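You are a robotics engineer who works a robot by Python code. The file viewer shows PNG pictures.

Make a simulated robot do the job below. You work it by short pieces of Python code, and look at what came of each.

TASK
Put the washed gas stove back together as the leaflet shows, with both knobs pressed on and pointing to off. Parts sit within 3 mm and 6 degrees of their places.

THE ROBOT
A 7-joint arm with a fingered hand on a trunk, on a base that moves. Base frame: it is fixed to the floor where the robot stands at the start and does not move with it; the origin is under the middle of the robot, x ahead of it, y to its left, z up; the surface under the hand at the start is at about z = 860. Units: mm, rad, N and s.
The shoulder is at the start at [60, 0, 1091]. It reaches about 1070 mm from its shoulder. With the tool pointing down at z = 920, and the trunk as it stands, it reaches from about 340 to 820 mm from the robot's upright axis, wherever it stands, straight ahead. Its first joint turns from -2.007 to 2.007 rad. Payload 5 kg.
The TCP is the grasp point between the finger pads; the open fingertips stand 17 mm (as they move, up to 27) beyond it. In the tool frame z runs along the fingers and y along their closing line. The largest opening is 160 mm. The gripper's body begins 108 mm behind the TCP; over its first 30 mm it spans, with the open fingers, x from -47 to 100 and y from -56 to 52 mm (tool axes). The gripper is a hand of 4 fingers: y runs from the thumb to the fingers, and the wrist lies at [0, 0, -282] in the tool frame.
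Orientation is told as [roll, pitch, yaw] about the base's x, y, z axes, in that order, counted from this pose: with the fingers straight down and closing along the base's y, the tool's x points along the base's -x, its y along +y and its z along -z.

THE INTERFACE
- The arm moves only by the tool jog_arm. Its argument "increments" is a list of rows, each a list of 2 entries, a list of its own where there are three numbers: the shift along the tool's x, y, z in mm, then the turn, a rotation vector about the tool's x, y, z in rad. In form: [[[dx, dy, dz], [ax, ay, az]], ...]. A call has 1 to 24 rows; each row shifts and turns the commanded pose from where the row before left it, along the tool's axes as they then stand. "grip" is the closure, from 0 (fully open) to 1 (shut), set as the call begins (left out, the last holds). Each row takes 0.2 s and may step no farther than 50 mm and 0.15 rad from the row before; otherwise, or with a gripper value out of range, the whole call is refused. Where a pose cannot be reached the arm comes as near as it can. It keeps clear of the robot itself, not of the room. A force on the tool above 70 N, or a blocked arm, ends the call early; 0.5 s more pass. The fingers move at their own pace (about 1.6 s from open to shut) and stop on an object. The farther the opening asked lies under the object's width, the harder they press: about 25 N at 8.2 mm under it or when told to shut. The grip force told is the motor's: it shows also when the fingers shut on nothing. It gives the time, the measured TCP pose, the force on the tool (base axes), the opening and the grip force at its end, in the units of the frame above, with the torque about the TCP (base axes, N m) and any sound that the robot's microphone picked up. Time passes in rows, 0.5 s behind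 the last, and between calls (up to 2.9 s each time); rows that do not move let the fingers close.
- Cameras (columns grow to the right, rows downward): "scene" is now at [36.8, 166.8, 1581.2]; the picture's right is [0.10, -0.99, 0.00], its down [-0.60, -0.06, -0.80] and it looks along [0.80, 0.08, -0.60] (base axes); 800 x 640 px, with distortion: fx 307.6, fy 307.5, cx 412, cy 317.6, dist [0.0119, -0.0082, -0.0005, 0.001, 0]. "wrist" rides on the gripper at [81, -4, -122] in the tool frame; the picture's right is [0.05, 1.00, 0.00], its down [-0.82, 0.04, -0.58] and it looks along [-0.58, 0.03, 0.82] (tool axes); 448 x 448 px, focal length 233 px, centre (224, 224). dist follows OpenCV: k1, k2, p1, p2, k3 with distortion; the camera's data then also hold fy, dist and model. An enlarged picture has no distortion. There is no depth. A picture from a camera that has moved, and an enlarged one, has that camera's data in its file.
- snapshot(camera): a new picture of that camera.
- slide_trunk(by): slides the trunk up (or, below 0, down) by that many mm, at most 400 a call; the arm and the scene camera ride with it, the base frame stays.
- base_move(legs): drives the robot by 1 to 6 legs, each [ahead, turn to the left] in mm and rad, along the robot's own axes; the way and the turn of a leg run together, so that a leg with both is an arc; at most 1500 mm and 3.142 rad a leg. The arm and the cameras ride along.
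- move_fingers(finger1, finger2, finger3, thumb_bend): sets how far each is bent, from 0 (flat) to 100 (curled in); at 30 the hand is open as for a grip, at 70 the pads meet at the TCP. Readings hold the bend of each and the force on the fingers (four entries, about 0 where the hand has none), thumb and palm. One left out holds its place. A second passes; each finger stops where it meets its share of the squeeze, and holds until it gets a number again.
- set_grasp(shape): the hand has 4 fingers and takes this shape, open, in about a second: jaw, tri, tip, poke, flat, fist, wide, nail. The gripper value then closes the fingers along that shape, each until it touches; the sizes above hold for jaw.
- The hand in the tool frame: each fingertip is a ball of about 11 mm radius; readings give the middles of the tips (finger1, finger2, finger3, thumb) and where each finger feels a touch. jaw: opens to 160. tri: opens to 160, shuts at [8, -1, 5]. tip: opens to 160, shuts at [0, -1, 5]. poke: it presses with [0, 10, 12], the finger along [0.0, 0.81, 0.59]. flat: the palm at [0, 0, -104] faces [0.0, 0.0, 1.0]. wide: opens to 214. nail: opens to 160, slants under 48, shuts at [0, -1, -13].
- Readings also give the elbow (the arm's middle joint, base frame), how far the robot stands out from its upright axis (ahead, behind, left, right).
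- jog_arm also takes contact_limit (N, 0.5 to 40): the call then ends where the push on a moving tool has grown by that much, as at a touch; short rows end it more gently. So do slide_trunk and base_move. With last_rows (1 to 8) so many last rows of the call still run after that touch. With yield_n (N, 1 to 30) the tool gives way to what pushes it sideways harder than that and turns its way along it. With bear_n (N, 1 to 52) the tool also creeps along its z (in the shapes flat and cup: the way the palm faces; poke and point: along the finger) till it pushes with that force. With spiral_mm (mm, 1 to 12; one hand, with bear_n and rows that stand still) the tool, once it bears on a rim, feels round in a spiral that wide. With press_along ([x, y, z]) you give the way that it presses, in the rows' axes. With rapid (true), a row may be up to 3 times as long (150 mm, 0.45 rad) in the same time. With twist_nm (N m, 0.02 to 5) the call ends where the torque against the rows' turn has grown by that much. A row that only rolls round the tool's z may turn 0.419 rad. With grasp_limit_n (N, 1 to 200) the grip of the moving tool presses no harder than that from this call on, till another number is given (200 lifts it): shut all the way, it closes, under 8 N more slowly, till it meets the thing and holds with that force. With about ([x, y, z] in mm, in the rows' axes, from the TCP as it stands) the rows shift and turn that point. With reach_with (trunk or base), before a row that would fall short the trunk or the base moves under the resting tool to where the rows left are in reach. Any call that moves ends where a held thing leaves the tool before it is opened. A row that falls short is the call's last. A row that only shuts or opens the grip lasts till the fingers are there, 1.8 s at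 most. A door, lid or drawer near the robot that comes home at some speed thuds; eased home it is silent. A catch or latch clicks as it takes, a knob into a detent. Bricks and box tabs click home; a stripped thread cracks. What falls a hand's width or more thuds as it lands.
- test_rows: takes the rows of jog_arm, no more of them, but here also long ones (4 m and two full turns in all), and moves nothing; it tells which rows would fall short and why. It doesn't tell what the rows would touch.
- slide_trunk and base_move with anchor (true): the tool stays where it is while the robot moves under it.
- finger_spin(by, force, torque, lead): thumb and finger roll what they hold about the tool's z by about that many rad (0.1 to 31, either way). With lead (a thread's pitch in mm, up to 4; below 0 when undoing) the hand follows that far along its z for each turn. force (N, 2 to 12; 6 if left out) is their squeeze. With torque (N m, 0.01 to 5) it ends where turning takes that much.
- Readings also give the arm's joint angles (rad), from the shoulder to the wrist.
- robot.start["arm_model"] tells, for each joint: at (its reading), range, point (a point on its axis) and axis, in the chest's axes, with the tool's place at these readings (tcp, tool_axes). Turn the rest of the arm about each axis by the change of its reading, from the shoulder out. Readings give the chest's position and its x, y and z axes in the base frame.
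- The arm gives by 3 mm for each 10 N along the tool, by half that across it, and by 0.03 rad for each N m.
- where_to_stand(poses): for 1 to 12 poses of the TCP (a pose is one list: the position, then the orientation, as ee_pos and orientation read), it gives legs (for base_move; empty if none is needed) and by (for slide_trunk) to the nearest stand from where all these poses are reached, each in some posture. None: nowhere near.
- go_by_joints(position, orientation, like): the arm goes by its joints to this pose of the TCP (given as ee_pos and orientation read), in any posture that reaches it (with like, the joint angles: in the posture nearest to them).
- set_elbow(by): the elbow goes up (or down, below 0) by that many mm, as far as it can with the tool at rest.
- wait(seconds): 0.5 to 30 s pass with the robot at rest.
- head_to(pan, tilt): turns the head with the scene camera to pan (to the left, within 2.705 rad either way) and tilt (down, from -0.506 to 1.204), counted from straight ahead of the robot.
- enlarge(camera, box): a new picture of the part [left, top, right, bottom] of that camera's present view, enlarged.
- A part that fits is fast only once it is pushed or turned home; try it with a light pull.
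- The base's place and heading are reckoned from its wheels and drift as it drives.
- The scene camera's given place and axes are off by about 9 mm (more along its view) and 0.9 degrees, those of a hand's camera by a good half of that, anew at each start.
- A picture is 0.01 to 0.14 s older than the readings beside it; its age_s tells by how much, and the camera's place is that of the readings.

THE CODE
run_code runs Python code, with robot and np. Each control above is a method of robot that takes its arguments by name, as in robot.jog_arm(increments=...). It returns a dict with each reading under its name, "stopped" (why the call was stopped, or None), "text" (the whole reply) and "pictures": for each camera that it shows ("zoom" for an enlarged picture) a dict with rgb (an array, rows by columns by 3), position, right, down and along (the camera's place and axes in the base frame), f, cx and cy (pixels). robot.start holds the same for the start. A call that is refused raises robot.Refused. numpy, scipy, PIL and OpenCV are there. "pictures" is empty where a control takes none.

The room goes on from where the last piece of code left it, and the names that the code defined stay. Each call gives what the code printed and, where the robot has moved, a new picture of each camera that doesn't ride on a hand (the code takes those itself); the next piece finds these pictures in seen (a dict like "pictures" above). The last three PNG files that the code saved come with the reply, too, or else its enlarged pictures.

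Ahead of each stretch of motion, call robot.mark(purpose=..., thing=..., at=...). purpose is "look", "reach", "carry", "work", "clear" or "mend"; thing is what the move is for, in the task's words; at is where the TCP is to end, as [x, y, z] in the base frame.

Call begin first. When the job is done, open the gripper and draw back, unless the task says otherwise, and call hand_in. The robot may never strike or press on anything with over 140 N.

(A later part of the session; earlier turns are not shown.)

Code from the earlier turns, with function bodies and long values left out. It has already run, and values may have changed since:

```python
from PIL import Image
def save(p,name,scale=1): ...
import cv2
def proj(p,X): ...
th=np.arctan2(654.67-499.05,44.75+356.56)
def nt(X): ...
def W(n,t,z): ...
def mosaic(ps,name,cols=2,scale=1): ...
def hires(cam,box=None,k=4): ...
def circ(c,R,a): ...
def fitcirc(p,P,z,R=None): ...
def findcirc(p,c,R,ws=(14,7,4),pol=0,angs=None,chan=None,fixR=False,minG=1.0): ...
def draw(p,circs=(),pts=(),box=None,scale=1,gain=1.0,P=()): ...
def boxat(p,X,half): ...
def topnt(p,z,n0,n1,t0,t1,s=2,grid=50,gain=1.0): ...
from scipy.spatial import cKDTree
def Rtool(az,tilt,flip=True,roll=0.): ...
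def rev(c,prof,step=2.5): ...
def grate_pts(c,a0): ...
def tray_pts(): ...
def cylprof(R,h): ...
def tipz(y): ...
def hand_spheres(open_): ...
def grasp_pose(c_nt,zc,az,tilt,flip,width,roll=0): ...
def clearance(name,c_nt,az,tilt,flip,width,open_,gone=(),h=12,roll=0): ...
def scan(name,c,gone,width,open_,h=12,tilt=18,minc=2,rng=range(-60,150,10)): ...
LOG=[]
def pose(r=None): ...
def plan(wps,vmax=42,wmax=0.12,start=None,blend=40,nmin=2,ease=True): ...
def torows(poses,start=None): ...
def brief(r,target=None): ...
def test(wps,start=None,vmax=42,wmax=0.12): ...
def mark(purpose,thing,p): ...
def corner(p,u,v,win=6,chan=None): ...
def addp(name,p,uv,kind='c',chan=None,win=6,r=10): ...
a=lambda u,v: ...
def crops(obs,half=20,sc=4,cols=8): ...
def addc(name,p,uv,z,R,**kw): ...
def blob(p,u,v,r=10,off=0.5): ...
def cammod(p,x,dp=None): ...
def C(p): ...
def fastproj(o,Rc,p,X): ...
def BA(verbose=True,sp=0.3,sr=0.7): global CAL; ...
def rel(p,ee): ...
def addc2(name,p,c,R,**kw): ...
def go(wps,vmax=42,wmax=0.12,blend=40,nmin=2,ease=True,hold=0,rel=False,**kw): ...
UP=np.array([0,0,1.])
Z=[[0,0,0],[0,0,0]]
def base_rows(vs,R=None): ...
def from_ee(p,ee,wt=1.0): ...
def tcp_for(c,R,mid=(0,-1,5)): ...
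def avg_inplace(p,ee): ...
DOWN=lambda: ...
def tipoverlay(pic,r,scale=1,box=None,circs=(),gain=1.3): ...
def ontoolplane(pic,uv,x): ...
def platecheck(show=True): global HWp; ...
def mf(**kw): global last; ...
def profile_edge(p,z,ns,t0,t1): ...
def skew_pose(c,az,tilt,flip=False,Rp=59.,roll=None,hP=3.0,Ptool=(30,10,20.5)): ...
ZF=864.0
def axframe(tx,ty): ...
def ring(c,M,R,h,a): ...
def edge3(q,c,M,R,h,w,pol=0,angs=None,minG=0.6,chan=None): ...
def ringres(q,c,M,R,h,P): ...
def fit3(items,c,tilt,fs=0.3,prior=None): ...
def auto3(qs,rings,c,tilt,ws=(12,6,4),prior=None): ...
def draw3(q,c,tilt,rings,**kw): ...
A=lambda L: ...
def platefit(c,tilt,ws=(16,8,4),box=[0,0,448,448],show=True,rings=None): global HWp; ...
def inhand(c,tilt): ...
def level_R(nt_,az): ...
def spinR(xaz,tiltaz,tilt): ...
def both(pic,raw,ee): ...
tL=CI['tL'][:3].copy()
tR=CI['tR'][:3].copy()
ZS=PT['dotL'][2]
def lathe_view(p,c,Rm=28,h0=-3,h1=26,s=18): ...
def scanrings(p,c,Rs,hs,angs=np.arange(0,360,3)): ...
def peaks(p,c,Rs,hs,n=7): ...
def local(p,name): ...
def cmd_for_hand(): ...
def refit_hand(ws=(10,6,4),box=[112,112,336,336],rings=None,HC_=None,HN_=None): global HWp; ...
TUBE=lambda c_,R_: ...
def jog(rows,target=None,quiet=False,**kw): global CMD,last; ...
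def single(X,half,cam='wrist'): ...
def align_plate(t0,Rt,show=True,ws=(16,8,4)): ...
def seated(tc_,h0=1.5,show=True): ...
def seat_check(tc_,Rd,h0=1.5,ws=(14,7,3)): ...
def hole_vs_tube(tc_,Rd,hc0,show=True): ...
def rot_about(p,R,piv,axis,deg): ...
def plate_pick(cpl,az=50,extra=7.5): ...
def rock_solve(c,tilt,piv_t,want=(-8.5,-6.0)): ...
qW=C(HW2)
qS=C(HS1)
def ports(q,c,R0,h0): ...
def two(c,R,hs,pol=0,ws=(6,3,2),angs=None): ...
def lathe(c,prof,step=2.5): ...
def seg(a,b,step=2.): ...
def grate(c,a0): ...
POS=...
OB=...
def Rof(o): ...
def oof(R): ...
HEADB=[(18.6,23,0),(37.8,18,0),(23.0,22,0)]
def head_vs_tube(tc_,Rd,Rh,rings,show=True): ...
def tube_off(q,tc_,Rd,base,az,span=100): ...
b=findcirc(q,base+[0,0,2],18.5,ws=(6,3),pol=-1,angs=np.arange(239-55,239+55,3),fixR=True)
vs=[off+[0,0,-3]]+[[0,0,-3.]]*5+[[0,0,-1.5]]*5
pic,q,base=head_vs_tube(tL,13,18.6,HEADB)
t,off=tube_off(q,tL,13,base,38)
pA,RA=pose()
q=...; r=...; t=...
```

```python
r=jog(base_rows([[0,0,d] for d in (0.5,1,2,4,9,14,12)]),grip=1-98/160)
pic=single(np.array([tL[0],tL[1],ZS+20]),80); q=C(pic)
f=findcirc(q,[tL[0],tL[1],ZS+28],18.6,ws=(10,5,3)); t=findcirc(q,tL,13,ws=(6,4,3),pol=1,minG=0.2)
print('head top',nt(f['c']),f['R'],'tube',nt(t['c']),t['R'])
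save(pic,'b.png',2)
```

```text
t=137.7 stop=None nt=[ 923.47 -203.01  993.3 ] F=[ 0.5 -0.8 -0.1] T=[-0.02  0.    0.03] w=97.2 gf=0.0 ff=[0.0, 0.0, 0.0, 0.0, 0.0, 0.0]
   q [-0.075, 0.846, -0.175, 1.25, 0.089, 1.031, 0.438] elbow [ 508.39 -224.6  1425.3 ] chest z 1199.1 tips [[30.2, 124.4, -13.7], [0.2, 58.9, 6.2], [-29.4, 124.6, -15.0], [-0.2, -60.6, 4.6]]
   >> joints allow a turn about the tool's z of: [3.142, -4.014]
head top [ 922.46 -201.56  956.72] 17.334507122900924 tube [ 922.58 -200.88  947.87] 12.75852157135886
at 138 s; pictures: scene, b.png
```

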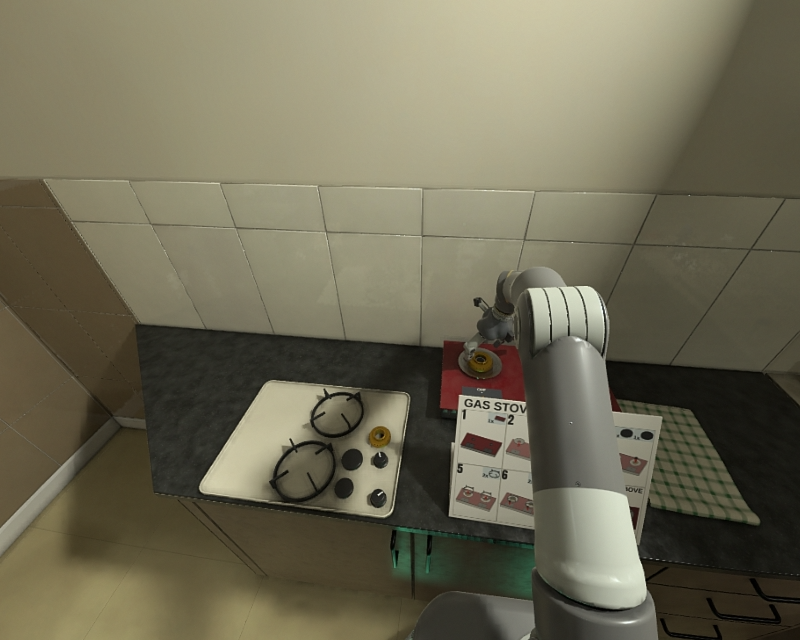

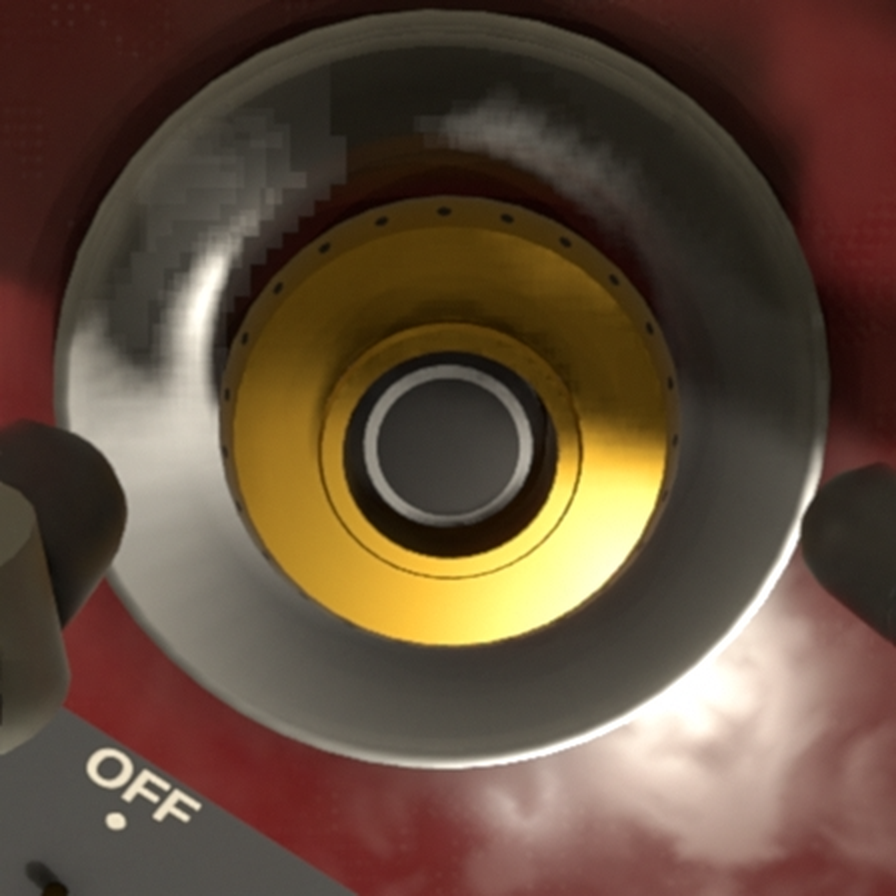

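```python
f=findcirc(q,[tL[0],tL[1],ZS+28],18.6,ws=(8,5,3),pol=1); f3=findcirc(q,[tL[0],tL[1],ZS+23],37.8,ws=(6,4,3))
print('head top',nt(f['c']),f['R'],f['rms'],'shoulder',nt(f3['c']),f3['R'],f3['rms'])
pA,RA=pose()
RhS=Rtool(30,14,True)
gS=tcp_for(W(*POS['hs'],ZF+15.0),RhS,mid=(-0.3,-0.8,5))
mark('reach','small burner head',gS)
r=go([(W(850,-70,1005),RA),(W(690,60,985),RhS),(gS+[0,0,46],RhS)],vmax=42,blend=60,grip=1-78/160,hold=1)
HWp=from_ee(hires('wrist',[56,112,392,336]),pose()); q=C(HWp)
f=findcirc(q,W(*POS['hs'],ZF+23),14.55,ws=(16,8,4)); print(nt(f['c']),f['R'],f['rms'],f['n'])
HS_hover=HWp
Image.fromarray(tipoverlay(HWp,r,circs=[(f['c'],f['R'])],gain=1.0)).save('a.png')
```

```text
head top [ 923.43 -200.68  956.72] 18.385143021308785 0.060207666671023105 shoulder [ 923.35 -200.82  951.72] 37.82690266040282 0.0765286057621294
t=140.7 stop=None nt=[647.02  82.56 930.6 ] F=[0.4 0.8 0.2] T=[0. 0. 0.] w=77.1 gf=0.0 ff=[0.0, 0.0, 0.0, 0.0, 0.0, 0.0] err=[-0.39 -1.89  0.68] rot=[-0.23  0.11  0.28]
   q [-0.845, 0.583, -0.276, 1.965, 0.195, 0.447, 1.326] elbow [ 355.51  -71.47 1501.7 ] chest z 1199.1 tips [[29.2, 124.3, -15.2], [-0.1, 49.1, 5.8], [-29.4, 124.6, -15.0], [0.5, -52.5, 3.7]]
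   >> joints allow a turn about the tool's z of: [2.618, -5.411]
[647.85  84.9  887.  ] 14.637611085462519 0.07676875106622863 81
at 141 s; pictures: scene, a.png
```

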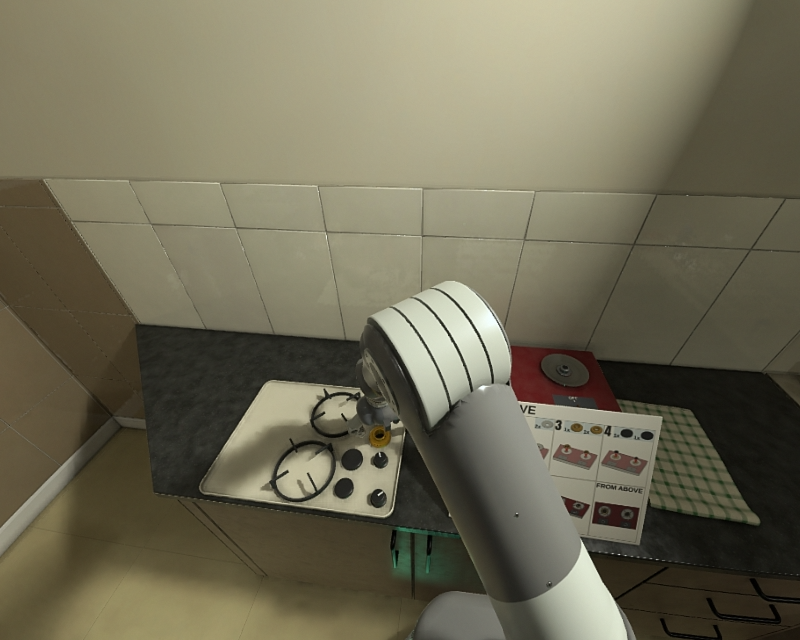

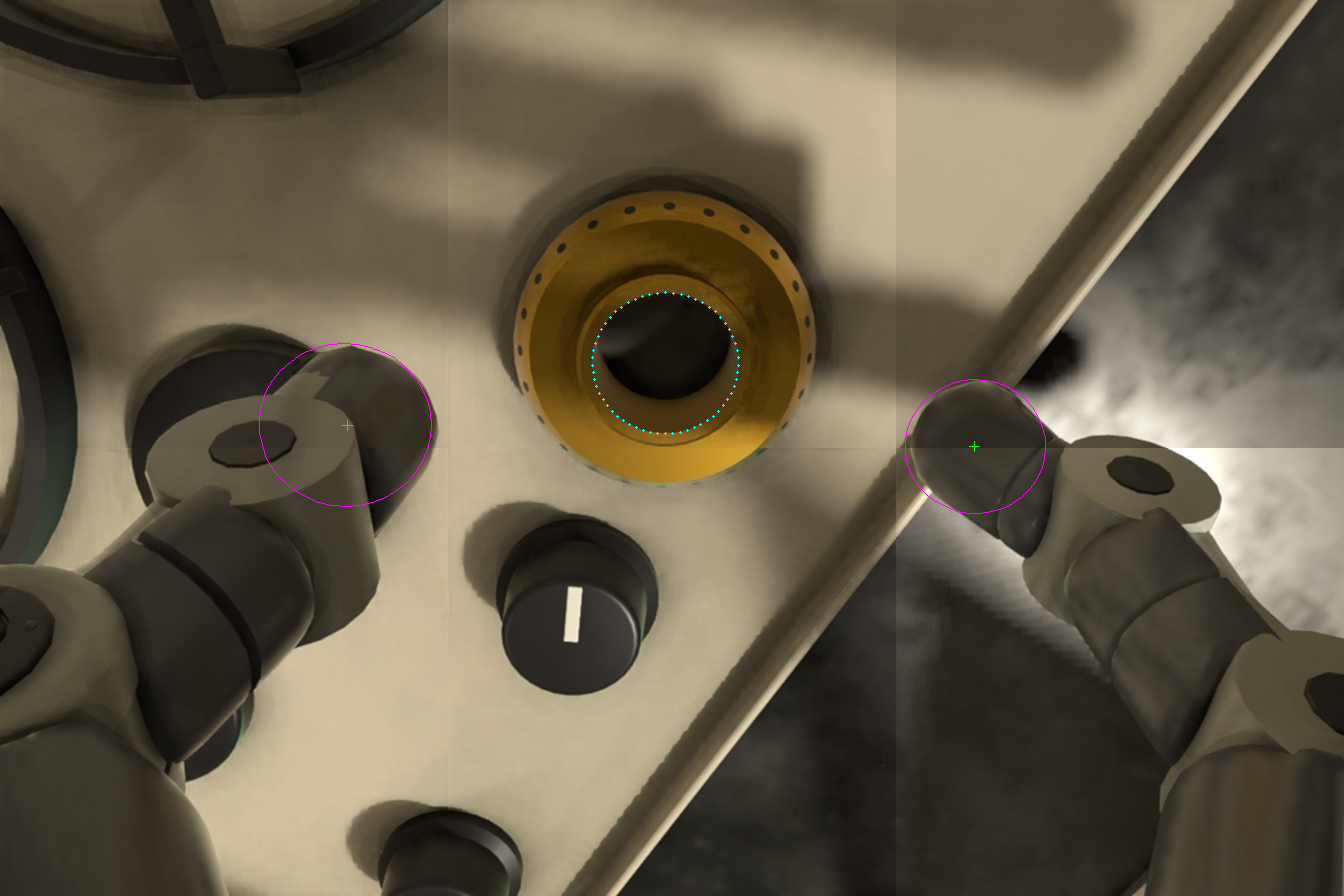

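```python
gS=tcp_for(W(647.85,85.2,ZF+15.2),RhS,mid=(0.2,-0.8,5))
r=go([(gS,RhS)],vmax=16,hold=1)
if abs(r['ft_force'][2])<2.5 and max(r['finger forces'])<1.0:
    r=jog([Z],grip=1-52/160,grasp_limit_n=20)
    pic=from_ee(hires('wrist',[112,112,336,336]),pose()); q=C(pic)
    f=findcirc(q,W(647.85,85.2,ZF+23),14.55,ws=(16,8,4)); c0=f['c']*[1,1,0]+[0,0,ZF]
    pA,RA=pose(); HC=RA.T@(c0-pA); HN=RA.T@UP; print('head base in tool',HC,HN,f['R'])
    print(peaks(pic,c0,np.arange(12,36,0.2),np.arange(-3,27,0.5),10))
    if min(r['finger forces'][1],r['finger forces'][4])>8:
        mark('carry','small burner head',tcp_for([tR[0],tR[1],ZS+5],level_R(HN,15),HC))
        r=go([(pA+[0,0,36],RA)],vmax=12)
        pic,q,base=head_vs_tube(tR,9,14.6,None)
        save(pic,'a.png',2)
```

```text
t=142.0 stop=None nt=[646.33  82.72 883.8 ] F=[-0.3  0.2 -0.2] T=[-0.02  0.02  0.01] w=77.1 gf=0.1 ff=[0.0, 0.0, 0.0, 0.1, 0.0, 0.0] err=[-0.71 -1.09 -0.2 ] rot=[-0.21 -0.05 -0.21]
   q [-0.806, 0.675, -0.225, 1.96, 0.262, 0.344, 1.326] elbow [ 378.11  -55.24 1473.4 ] chest z 1199.1 tips [[29.2, 124.3, -15.2], [-0.1, 49.1, 5.8], [-29.4, 124.6, -15.0], [0.5, -52.5, 3.7]]
   >> joints allow a turn about the tool's z of: [2.618, -5.411]
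t=143.1 stop=None nt=[646.27  82.85 883.3 ] F=[-0.9  0.3  0.3] T=[-0.04 -0.04 -0.02] w=58.0 gf=19.3 ff=[0.0, 17.4, 0.1, 0.0, 17.9, 0.1]
   q [-0.808, 0.677, -0.227, 1.96, 0.262, 0.344, 1.328] elbow [ 378.33  -55.22 1474.3 ] chest z 1199.1 tips [[30.4, 114.1, -5.9], [-0.3, 37.6, 6.8], [-30.6, 113.0, -5.9], [0.1, -41.7, 3.9]]
   >> mean force: [-0.33, 0.29, -0.14]
   >> touch: [-, [1.8, 31.8, 6.3], -, [1.6, -32.8, 3.5]]
   >> joints allow a turn about the tool's z of: [2.618, -5.411]
head base in tool [-2.02 -0.3  19.37] [ 0.24  0.   -0.97] 14.687744111604914
[(28.0, 18.0, 5.3), (14.6, 23.0, 5.1), (18.0, 22.0, 4.7), (32.4, 10.0, 4.5), (17.0, 23.0, 4.1), (14.2, 2.5, 4.0), (29.4, 15.0, 3.9), (30.6, 13.0, 3.8), (17.2, 17.5, 3.6), (16.2, 19.5, 3.6)]
t=144.3 stop=None nt=[644.54  81.7  918.9 ] F=[ 0.1 -0.2 -1.8] T=[-0.02  0.01  0.01] w=58.1 gf=18.2 ff=[0.1, 17.3, 0.0, 0.0, 17.8, 0.1] err=[-1.73 -1.15 -0.4 ] rot=[0.07 0.09 0.14]
   q [-0.845, 0.604, -0.271, 1.97, 0.22, 0.421, 1.328] elbow [ 361.93  -67.63 1494.3 ] chest z 1199.1 tips [[30.4, 94.3, 3.3], [-0.8, 38.5, 6.2], [-30.4, 94.0, 5.1], [0.1, -41.7, 3.9]]
   >> touch: [-, [1.8, 30.9, 6.4], -, [0.8, -32.1, 3.8]]
   >> joints allow a turn about the tool's z of: [2.618, -5.411]
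top ring [646.92  83.04 922.6 ] 14.7 0.04 base in tool [-1.92 -0.08 19.4 ]
at 144 s; pictures: scene, a.png
```

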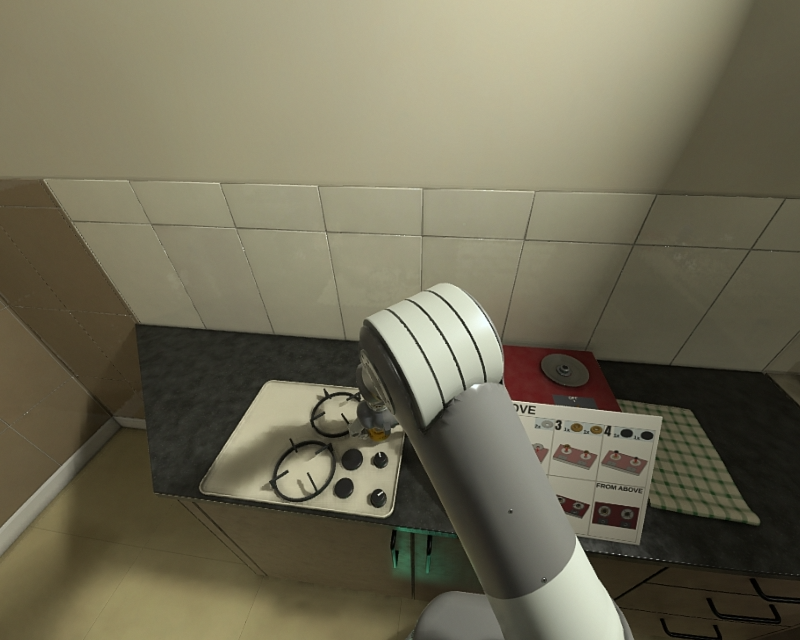

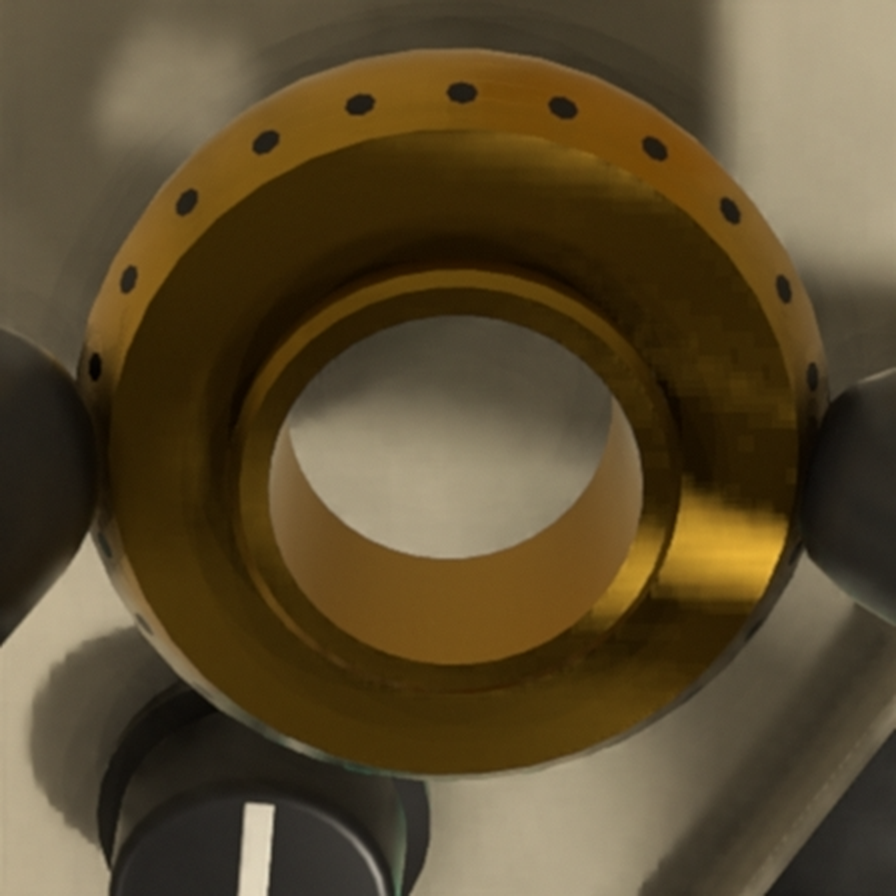

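```python
HC=np.array([-2.1,-0.1,18.9])
RpR=level_R(HN,10); Rmid=level_R(HN,25)
hov=tcp_for([tR[0],tR[1],tR[2]+7],RpR,HC)
r=go([(W(735,35,1005),RhS),(W(875,-140,1025),Rmid),(hov+W(-3,25,28),RpR),(hov,RpR)],vmax=42,blend=60,hold=1)
pic,q,base=head_vs_tube(tR,9,14.6,None)
t,off=tube_off(q,tR,9,base,10)
Image.fromarray(draw(q,P=[t['P']],scale=2.4,gain=1.6)).save('a.png')
```

```text
t=148.5 stop=None nt=[ 926.63 -469.8   974.6 ] F=[ 0.3 -0.7 -1.6] T=[0.   0.01 0.01] w=58.0 gf=18.0 ff=[0.0, 16.7, 0.0, 0.1, 17.2, 0.0] err=[0.86 2.28 0.94] rot=[ 0.14 -0.12 -0.04]
   q [0.201, 0.965, -0.316, 1.108, 0.176, 1.077, 0.536] elbow [ 525.91 -322.13 1386.5 ] chest z 1199.1 tips [[30.4, 94.3, 3.3], [-0.8, 38.5, 6.2], [-30.4, 94.0, 5.1], [0.1, -41.7, 3.9]]
   >> touch: [-, [2.2, 30.9, 6.1], -, [1.0, -32.1, 4.3]]
   >> joints allow a turn about the tool's z of: [2.793, -4.014]
top ring [ 929.79 -469.23  978.75] 14.57 0.1 base in tool [-1.33 -0.12 19.09]
tube [ 927.33 -470.72  947.8 ] 8.95 0.01 67 fixR [ 927.39 -470.72  947.8 ] 0.03 | head base [ 929.86 -469.19  955.75] offset [-2.53 -1.53 -7.94]
at 149 s; pictures: scene, a.png
```

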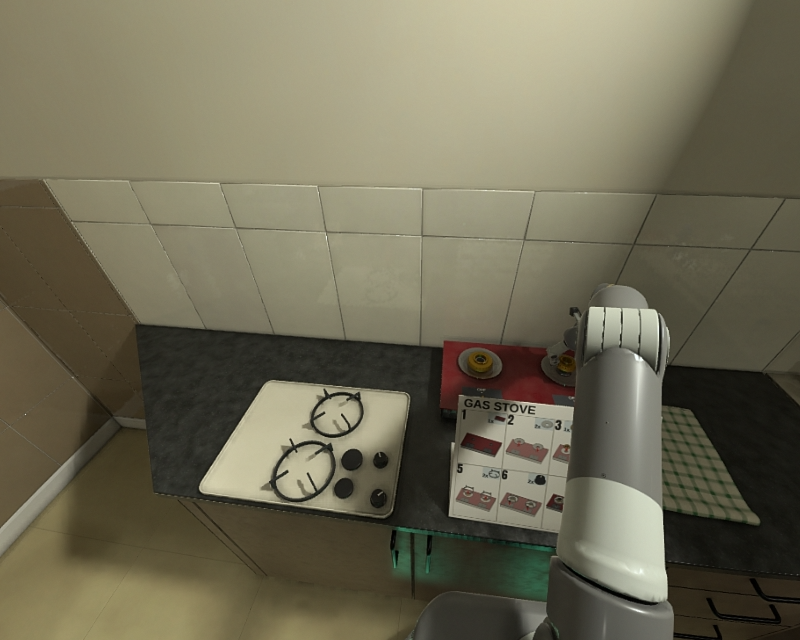

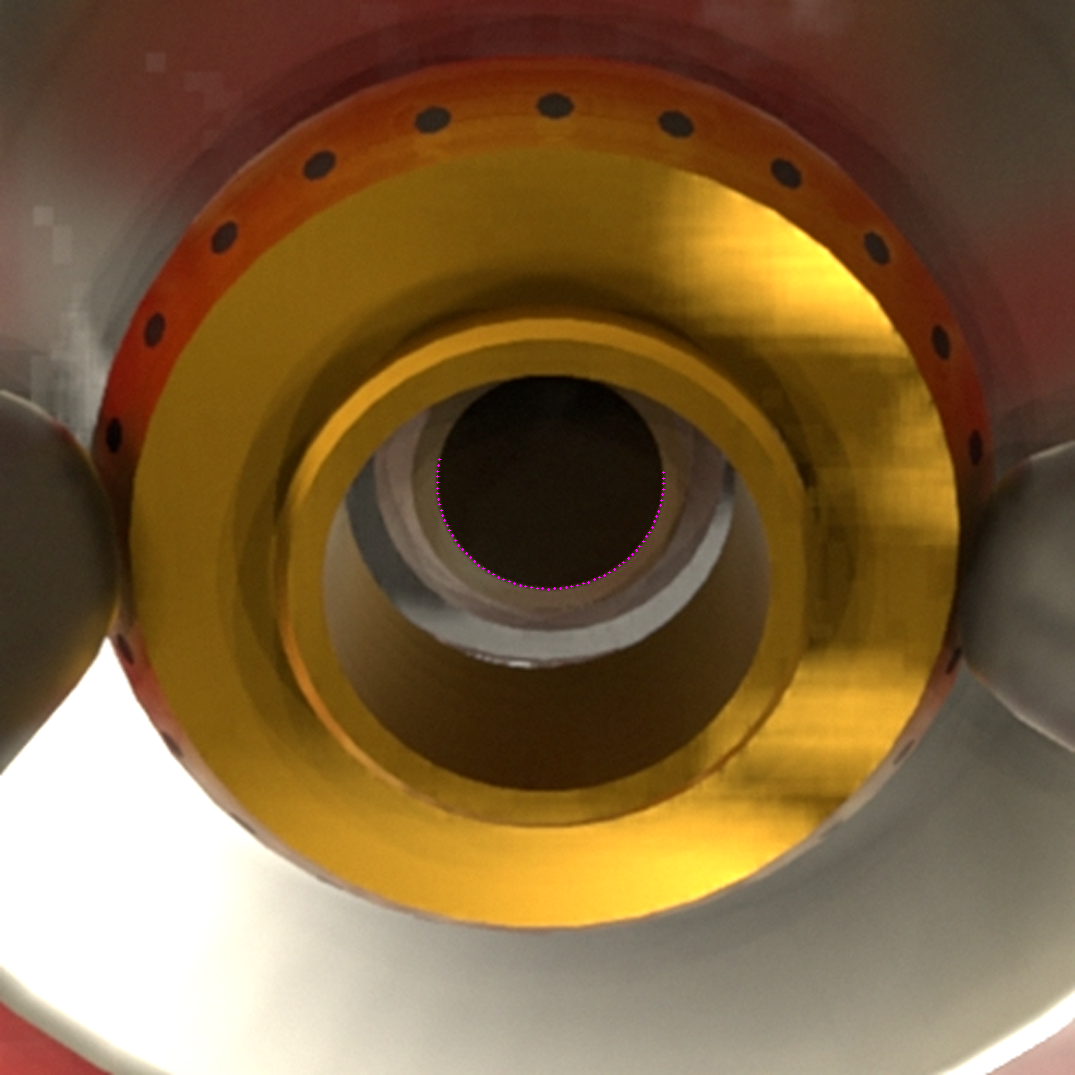

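```python
def headfit(q,base,rings,Rh,az,tilt=None):
    c=np.array(base); tilt=np.zeros(2) if tilt is None else tilt; a0=az+180+np.degrees(th)
    for w in (14,7,3):
        M=axframe(*tilt); items=[(q,R_,h,edge3(q,c,M,R_,h,w)) for R_,h in rings]
        items.append((q,Rh,2.0,edge3(q,c,M,Rh,2.0,w,angs=np.arange(a0-60,a0+60,2.))))
        c,tilt,res=fit3(items,c,tilt)
    M=axframe(*tilt); print('base',nt(c),'normal',nt(M[:,2]).round(3).tolist(),'tilt',np.degrees(np.linalg.norm(tilt)).round(1),'res',np.median(np.abs(res)).round(2))
    return c,tilt,items
c,tilt,items=headfit(q,base,[(14.6,23),(28,18)],14.55,10)
print(inhand(c,tilt),HC,HN)
Image.fromarray(draw3(q,c,tilt,[(14.6,23),(28,18),(14.55,2)],scale=2.4,gain=1.6)).save('a.png')
```

```text
base [ 929.9  -469.14  955.53] normal [-0.01, -0.006, 1.0] tilt 0.7 res 0.06
(array([-1.33, -0.16, 19.31]), array([ 0.23,  0.01, -0.97])) [-2.1 -0.1 18.9] [ 0.24  0.   -0.97]
at 149 s; pictures: a.png
```

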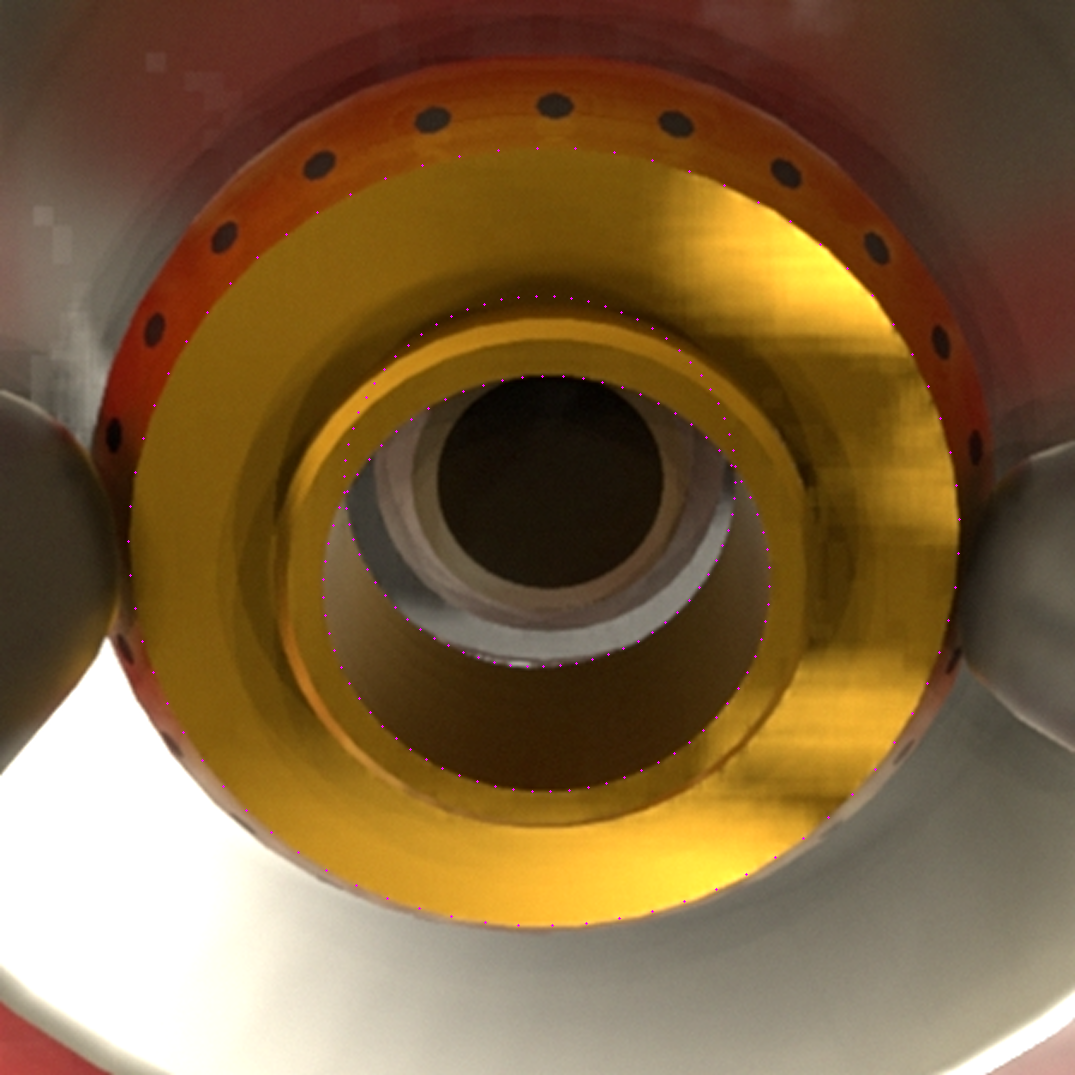

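```python
HC=np.array([-1.33,-0.15,19.2])
off=(t['c']-c)*[1,1,0]+W(-0.15,0,0)
vs=[off*0.7+[0,0,-2],off*0.3+[0,0,-3]]+[[0,0,-3.]]*4+[[0,0,-1.5]]*5
r=jog(base_rows(vs),contact_limit=5)
pic,q,base=head_vs_tube(tR,9,14.6,None); print('base above glass',base[2]-ZS)
t,off=tube_off(q,tR,9,base,10)
Image.fromarray(draw(q,P=[t['P']],scale=2.4,gain=1.6)).save('a.png')
```

```text
t=151.4 stop=stopped in row 11: the force on the tool changed by as much as was asked; the commanded pose now lies on the row's line, as far along as the tool got nt=[ 923.63 -472.82  953.  ] F=[ 0.1 -0.5  1.2] T=[0.04 0.02 0.02] w=58.0 gf=17.5 ff=[0.0, 16.9, 0.0, 0.0, 17.2, 0.0]
   q [0.208, 0.986, -0.305, 1.122, 0.197, 1.03, 0.536] elbow [ 530.1 -319.9 1381.4] chest z 1199.1 tips [[30.4, 94.3, 3.3], [-0.8, 38.5, 6.2], [-30.4, 94.0, 5.1], [0.1, -41.7, 3.9]]
   >> touch: [-, [2.1, 31.1, 6.5], -, [1.9, -32.1, 4.7]]
   >> joints allow a turn about the tool's z of: [2.967, -4.014]
   >> stopped in row 11: the force on the tool changed by as much as was asked; the commanded pose now lies on the row's line, as far along as the tool got
top ring [ 926.74 -472.28  957.05] 14.61 0.09 base in tool [-1.41 -0.08 19.18]
base above glass 5.330355570702295
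tube [ 926.02 -472.29  947.8 ] 8.94 0.0 67 fixR [ 926.1  -472.28  947.8 ] 0.04 | head base [ 926.88 -472.32  934.05] offset [-0.86  0.04 13.75]
at 151 s; pictures: scene, a.png
```

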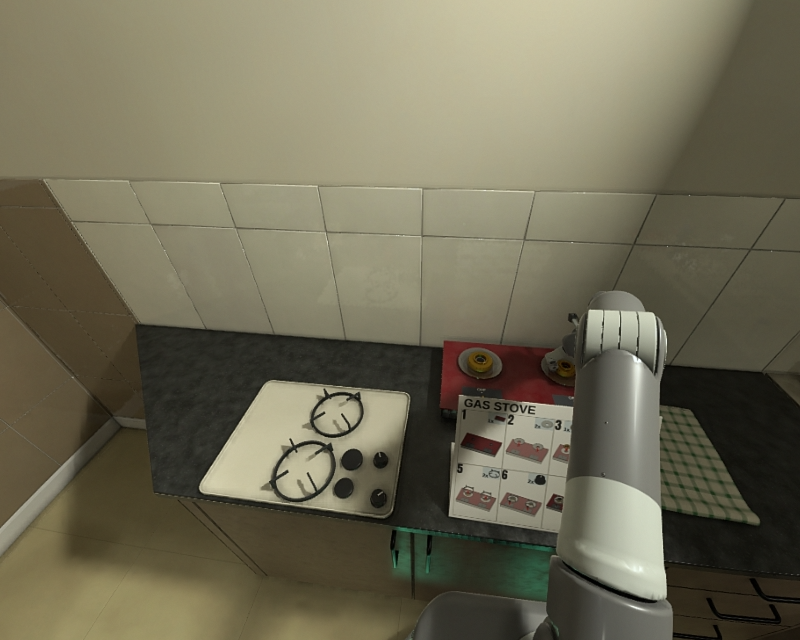

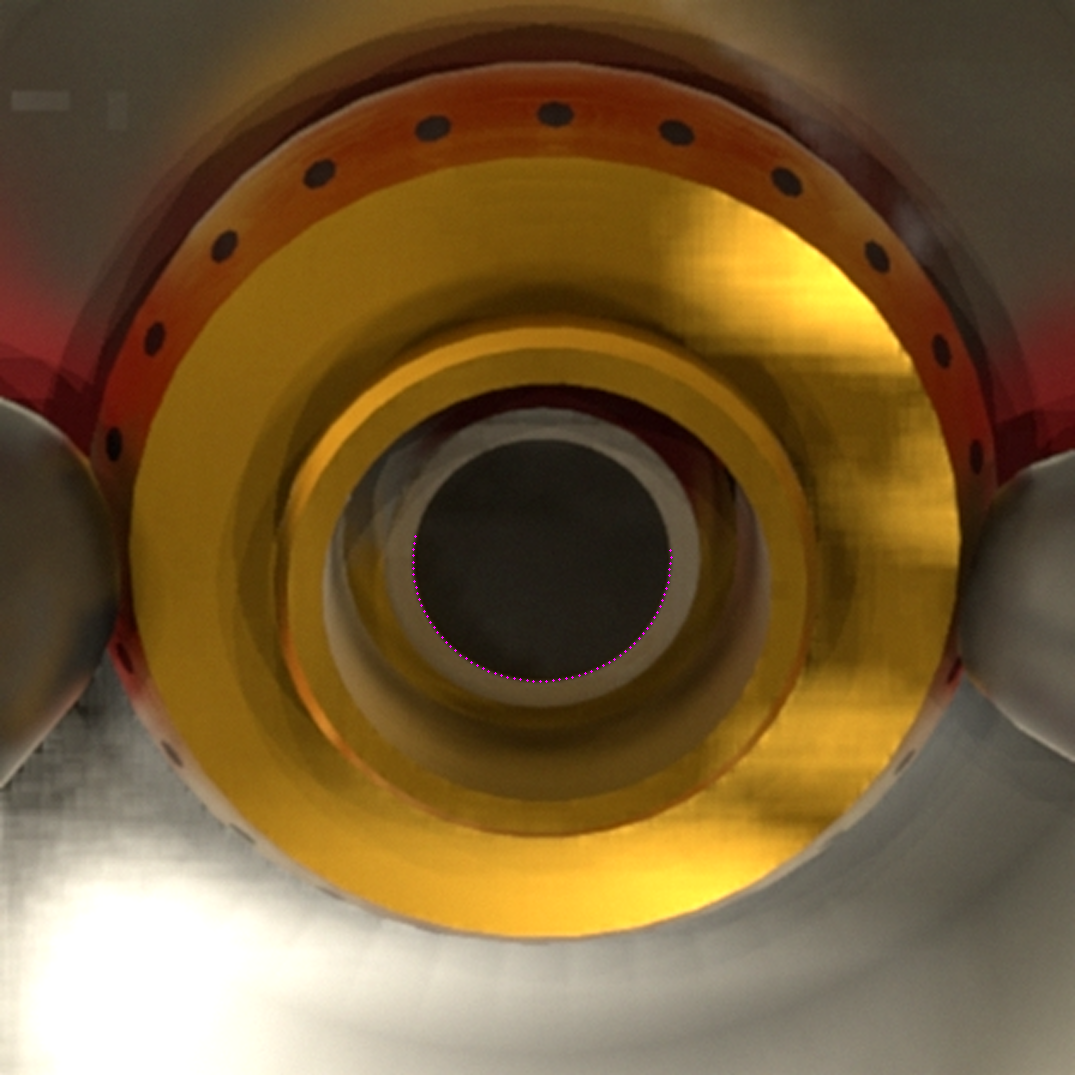

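```python
for l in LOG:
    if l.get('touch') and any(t is not None for t in l['touch']) and (l['clock']<60 or l['clock']>120):
        p_,R_=pose(l); s=f"{l['clock']} z={p_[2]:.1f} F={l['ft_force']} "
        for i in (1,3):
            if l['touch'][i] is not None:
                tp=p_+R_@np.array(l['fingertips'][i]); tc_=p_+R_@np.array(l['touch'][i])
                s+=f"| {'f2' if i==1 else 'th'} ball h {tp[2]-ZF:.1f} touch h {tc_[2]-ZF:.1f} d {np.round(np.array(l['touch'][i])-l['fingertips'][i],1)} f {l['finger forces'][i if i==1 else 4]} "
        print(s)
pW=C(HS_hover)
ims=[draw(qS,box=boxat(qS,W(*POS[k],ZF+4),75),scale=4.4,gain=2.2) for k in ('cb','cs')]+[draw(qW,box=boxat(qW,W(*POS[k],ZF+4),82),scale=4,gain=2.2) for k in ('cb','cs')]
mosaic(ims,'a.png',2)
```

```text
24.1 z=883.2 F=[0.6, -0.3, 0.2] | f2 ball h 13.7 touch h 11.5 d [  1.4 -10.2   1.7] f 0.6 
33.9 z=878.5 F=[-0.2, -0.2, 1.2] | f2 ball h 10.9 touch h -0.9 d [ 5.8  6.1 10.5] f 0.6 | th ball h 10.9 touch h -1.9 d [ 3.7  0.  12.2] f 0.6 
34.4 z=880.2 F=[0.6, -1.9, 1.1] | f2 ball h 10.2 touch h 0.7 d [4.4 2.4 8.5] f 1.0 | th ball h 12.6 touch h -0.3 d [ 3.5  0.5 12.4] f 0.6 
36.9 z=882.6 F=[-0.3, -0.9, 5.4] | f2 ball h 12.9 touch h 7.6 d [ 2.3 -1.2  4.9] f 6.3 | th ball h 15.6 touch h 9.5 d [2.8 5.2 5.5] f 5.0 
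38.6 z=882.9 F=[-1.0, 2.2, 2.4] | f2 ball h 13.2 touch h 7.6 d [ 2.9 -2.7  5. ] f 5.3 | th ball h 15.9 touch h 10.5 d [2.1 9.3 5. ] f 3.2 
45.1 z=881.3 F=[0.5, -0.5, 0.4] | f2 ball h 10.8 touch h -0.0 d [5.8 7.4 9.4] f 0.7 
47.0 z=880.7 F=[-2.6, 0.1, 6.4] | f2 ball h 12.6 touch h 1.7 d [5.1 3.2 9.9] f 4.5 | th ball h 12.3 touch h 3.6 d [ 5.3 -2.2  7.3] f 2.7 
49.1 z=881.1 F=[-2.4, -0.5, 14.6] | f2 ball h 13.0 touch h 1.0 d [ 5.8  2.8 10.7] f 9.7 | th ball h 13.5 touch h 1.8 d [ 6.5 -7.2 10.1] f 7.1 
50.0 z=881.3 F=[-1.7, 0.5, 14.0] | f2 ball h 13.0 touch h 1.0 d [ 5.6  3.4 10.8] f 8.7 | th ball h 14.2 touch h 2.5 d [ 5.8 -5.6 10.4] f 6.7 
50.8 z=881.2 F=[-2.3, -0.1, 10.7] | f2 ball h 13.0 touch h 1.6 d [ 5.2  3.2 10.3] f 6.5 | th ball h 14.0 touch h 3.7 d [ 5.2 -4.5  9.1] f 5.1 
51.8 z=880.1 F=[0.4, -0.8, 10.0] | f2 ball h 11.5 touch h 3.4 d [ 4.  -0.5  7.2] f 7.9 | th ball h 12.2 touch h 4.0 d [4.1 0.6 7.2] f 8.8 
53.3 z=880.4 F=[0.5, 0.7, 3.0] | f2 ball h 11.5 touch h 9.2 d [ 1.1 -5.7  2.1] f 6.7 | th ball h 12.8 touch h 9.9 d [1.3 9.3 2.5] f 7.3 
55.0 z=891.2 F=[1.6, -0.5, 4.5] | f2 ball h 21.5 touch h 11.5 d [2.7 0.3 9.7] f 1.6 | th ball h 22.1 touch h 11.1 d [ 2.7  3.4 10.6] f 3.9 
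57.2 z=890.7 F=[-3.4, -1.9, 6.9] | f2 ball h 20.4 touch h 10.0 d [-1.9  1.3 11.6] f 5.3 | th ball h 20.3 touch h 10.5 d [ 2.9 -0.8  9.3] f 5.4 
125.8 z=882.5 F=[-0.2, -0.3, -0.3] | f2 ball h 12.2 touch h -0.5 d [-4.6  3.4 11.9] f 0.4 
127.1 z=882.5 F=[1.8, -0.9, 0.0] | f2 ball h 12.4 touch h 11.9 d [-0.3 -7.7  0.5] f 20.4 | th ball h 14.4 touch h 15.0 d [ 2.3  9.9 -0.1] f 18.5 
129.0 z=916.1 F=[-0.1, -0.5, -3.2] | f2 ball h 46.0 touch h 46.4 d [-0.4 -8.7 -0.5] f 14.8 | th ball h 48.0 touch h 48.6 d [ 1.2 10.1 -0.3] f 14.8 
132.1 z=974.7 F=[0.5, -0.5, -3.2] | f2 ball h 104.2 touch h 105.2 d [ 0.7 -6.9 -0.8] f 20.1 | th ball h 106.4 touch h 107.1 d [ 2.  10.6 -0.2] f 20.0 
135.0 z=951.6 F=[1.2, 0.6, -1.6] | f2 ball h 80.9 touch h 82.3 d [ 0.7 -6.4 -1.2] f 20.4 | th ball h 83.6 touch h 82.6 d [0.4 8.7 1.1] f 21.0 
135.8 z=951.8 F=[0.1, -0.4, 1.0] | f2 ball h 82.2 touch h 81.6 d [ -0.8 -10.6   0.5] f 1.2 | th ball h 84.5 touch h 76.2 d [-3.7  3.9  7.6] f 4.3 
143.1 z=883.3 F=[-0.9, 0.3, 0.3] | f2 ball h 12.8 touch h 13.8 d [ 2.1 -5.8 -0.5] f 17.4 | th ball h 15.3 touch h 16.1 d [ 1.5  8.9 -0.4] f 17.9 
144.3 z=918.9 F=[0.1, -0.2, -1.8] | f2 ball h 48.8 touch h 49.2 d [ 2.6 -7.6  0.2] f 17.3 | th ball h 51.0 touch h 51.3 d [ 0.7  9.6 -0.1] f 17.8 
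148.5 z=974.6 F=[0.3, -0.7, -1.6] | f2 ball h 104.5 touch h 105.3 d [ 3.  -7.6 -0.1] f 16.7 | th ball h 106.7 touch h 106.5 d [0.9 9.6 0.4] f 17.2 
151.4 z=953.0 F=[0.1, -0.5, 1.2] | f2 ball h 83.1 touch h 83.4 d [ 2.9 -7.4  0.3] f 16.9 | th ball h 84.9 touch h 84.7 d [1.8 9.6 0.8] f 17.2
at 151 s; pictures: a.png
```

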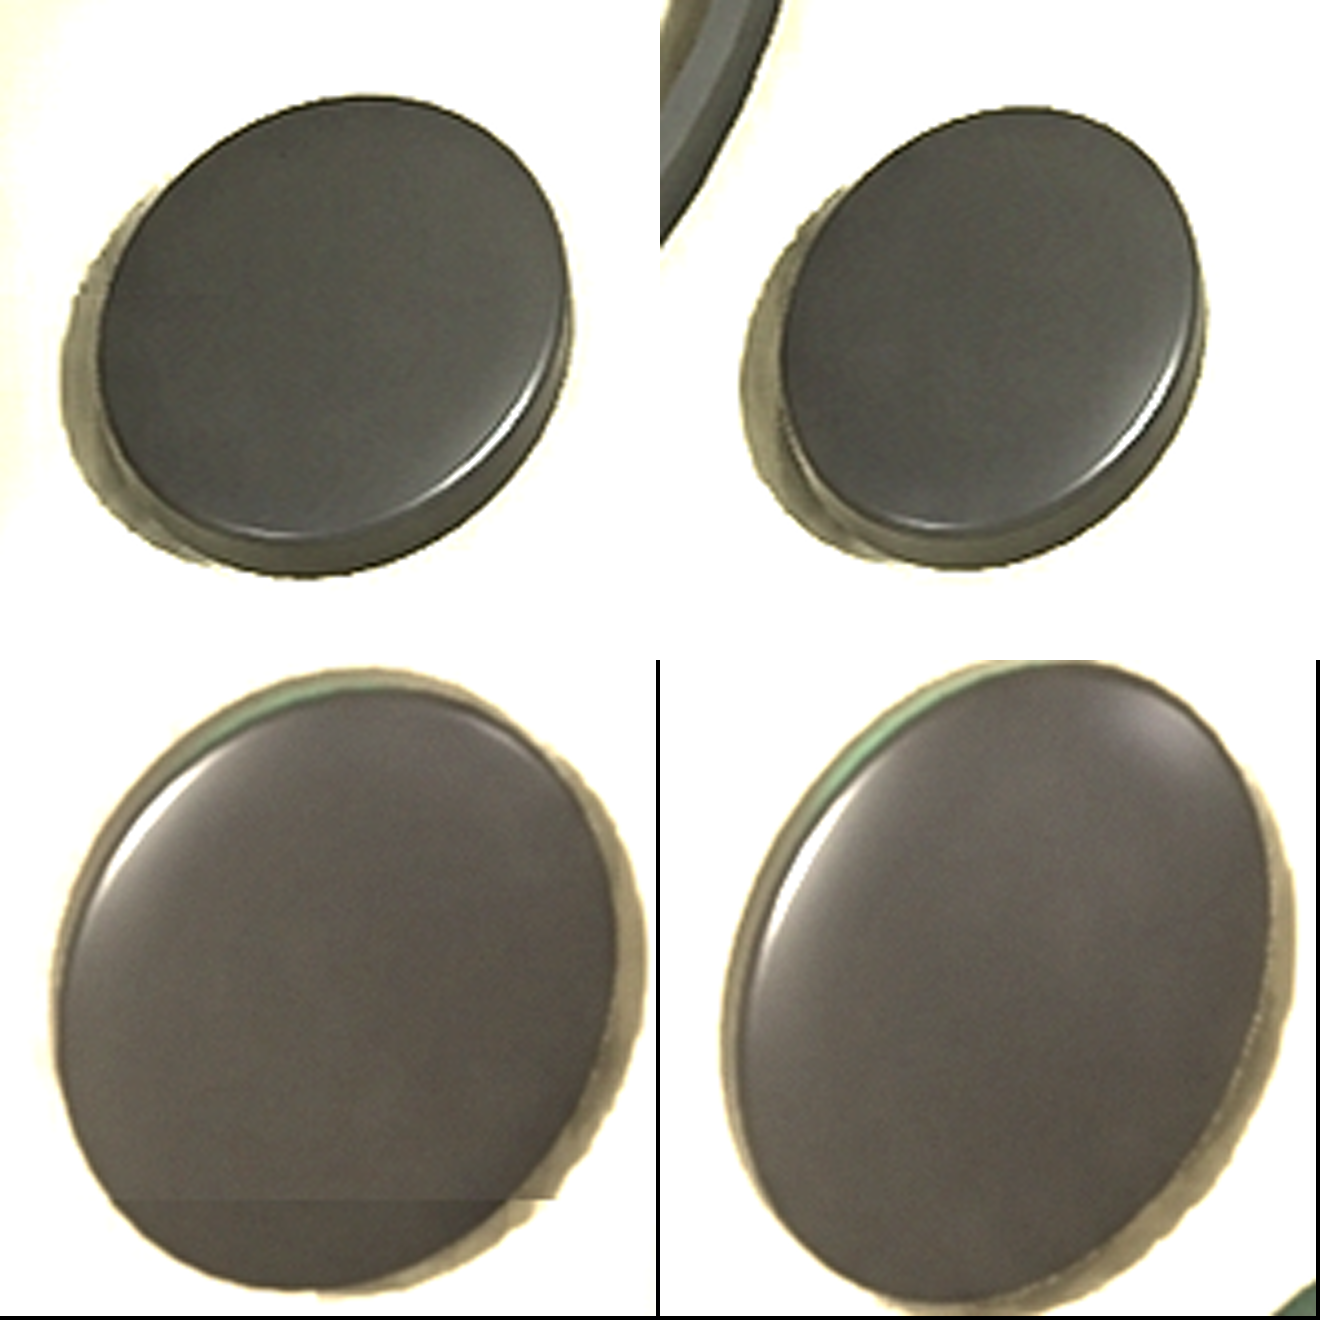

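```python
POS['k2']=(486,52); POS['k1']=(583,68)
OB['k2']=lathe(POS['k2'],[(20,2),(17,8),(16.5,15),(16,23),(8,23)])
OB['cb']=lathe(POS['cb'],[(30.5,2),(30.5,8.5),(24,9),(18,9),(12,9),(6,9)])
TREES={}
def hand_spheres(open_,idle=(122,-13)):
    yf=open_/2+10.5; yt=-(open_/2+12.5); S=[]
    def finger(tip,base,name,r0=11.5,beta=45):
        tip=np.array(tip,float); base=np.array(base,float); sg=np.sign(base[1]); b=np.radians(beta)
        d1=np.array([0,sg*np.sin(b),-np.cos(b)]); k1=tip+d1*25
        S.append((name,tip,r0)); S.append((name,tip+d1*12,r0+0.5)); S.append((name,k1,r0+3))
        mid=(k1+base)/2+np.array([0,sg*10,0])
        for u in (0.4,0.75,1.0): S.append((name,k1+(mid-k1)*u,14))
        S.append((name,(mid+base)/2,15))
    finger([0,yf,6],[0,50,-95],'f2'); finger([0,yt,4],[0,-52,-97],'th',13)
    finger([30,idle[0],idle[1]],[30,50,-95],'f1',beta=-25); finger([-30,idle[0],idle[1]],[-30,50,-95],'f3',beta=-25)
    return S
def clr(name,p,R,opens,gone=(),idles=((122,-13),(106,-1))):
    keys=[k for k in OB if k!=name and k not in gone]; key=(name,tuple(gone))
    if key not in TREES: TREES[key]=(cKDTree(np.vstack([OB[k] for k in keys])),np.concatenate([[k]*len(OB[k]) for k in keys]))
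    tr,lab=TREES[key]; best=(99,'','')
    for o_ in opens:
        for idl in idles:
            for nm,c,r_ in hand_spheres(o_,idl):
                d,i=tr.query(nt(p+R@c)-[0,0,ZF])
                if d-r_<best[0]: best=(round(float(d-r_),1),nm,str(lab[i]))
    return best
def scan2(name,opens,gone,tilt=5,h=12.5,minc=1,rng=range(0,360,10)):
    for sg in (1,-1):
        o=[]
        for xa in rng:
            R=spinR(xa,xa,sg*tilt); p=tcp_for(W(*POS[name],ZF+h),R,(0,-0.8,5)); b=clr(name,p,R,opens,gone)
            if b[0]>minc: o.append(f'{xa}:{b[0]}({b[1]}-{b[2]})')
        print(name,'lean toward','+x' if sg>0 else '-x',' '.join(o))
scan2('cs',(60,50),('hb','hs')); scan2('cb',(71,61),('hb','hs')); scan2('cb',(71,61),('hb','hs','cs'))
# check the finger model against a picture of the hand
p_,R_=HS_hover['ee']; q=C(HS_hover); im=draw(q,gain=1.2)
for nm,c,rr in hand_spheres(77,(124,-15)):
    t_=p_+R_@c; v=t_-q['position']; 
    if v@q['along']<25: continue
    v=v/np.linalg.norm(v); e1=np.cross(v,UP); e1/=np.linalg.norm(e1); e2=np.cross(v,e1); aa=np.linspace(0,2*np.pi,40)
    cv2.polylines(im,[proj(q,t_+rr*(np.cos(aa)[:,None]*e1+np.sin(aa)[:,None]*e2)).astype(np.int32)],True,(255,0,255),1)
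Image.fromarray(im).save('a.png')
```

```text
cs lean toward +x 
cs lean toward -x 
cb lean toward +x 
cb lean toward -x 
cb lean toward +x 70:4.1(th-g2) 270:4.9(f3-tray)
cb lean toward -x 70:3.9(th-g2) 270:4.7(f1-tray) 280:2.2(th-g1)
at 151 s; pictures: a.png
```

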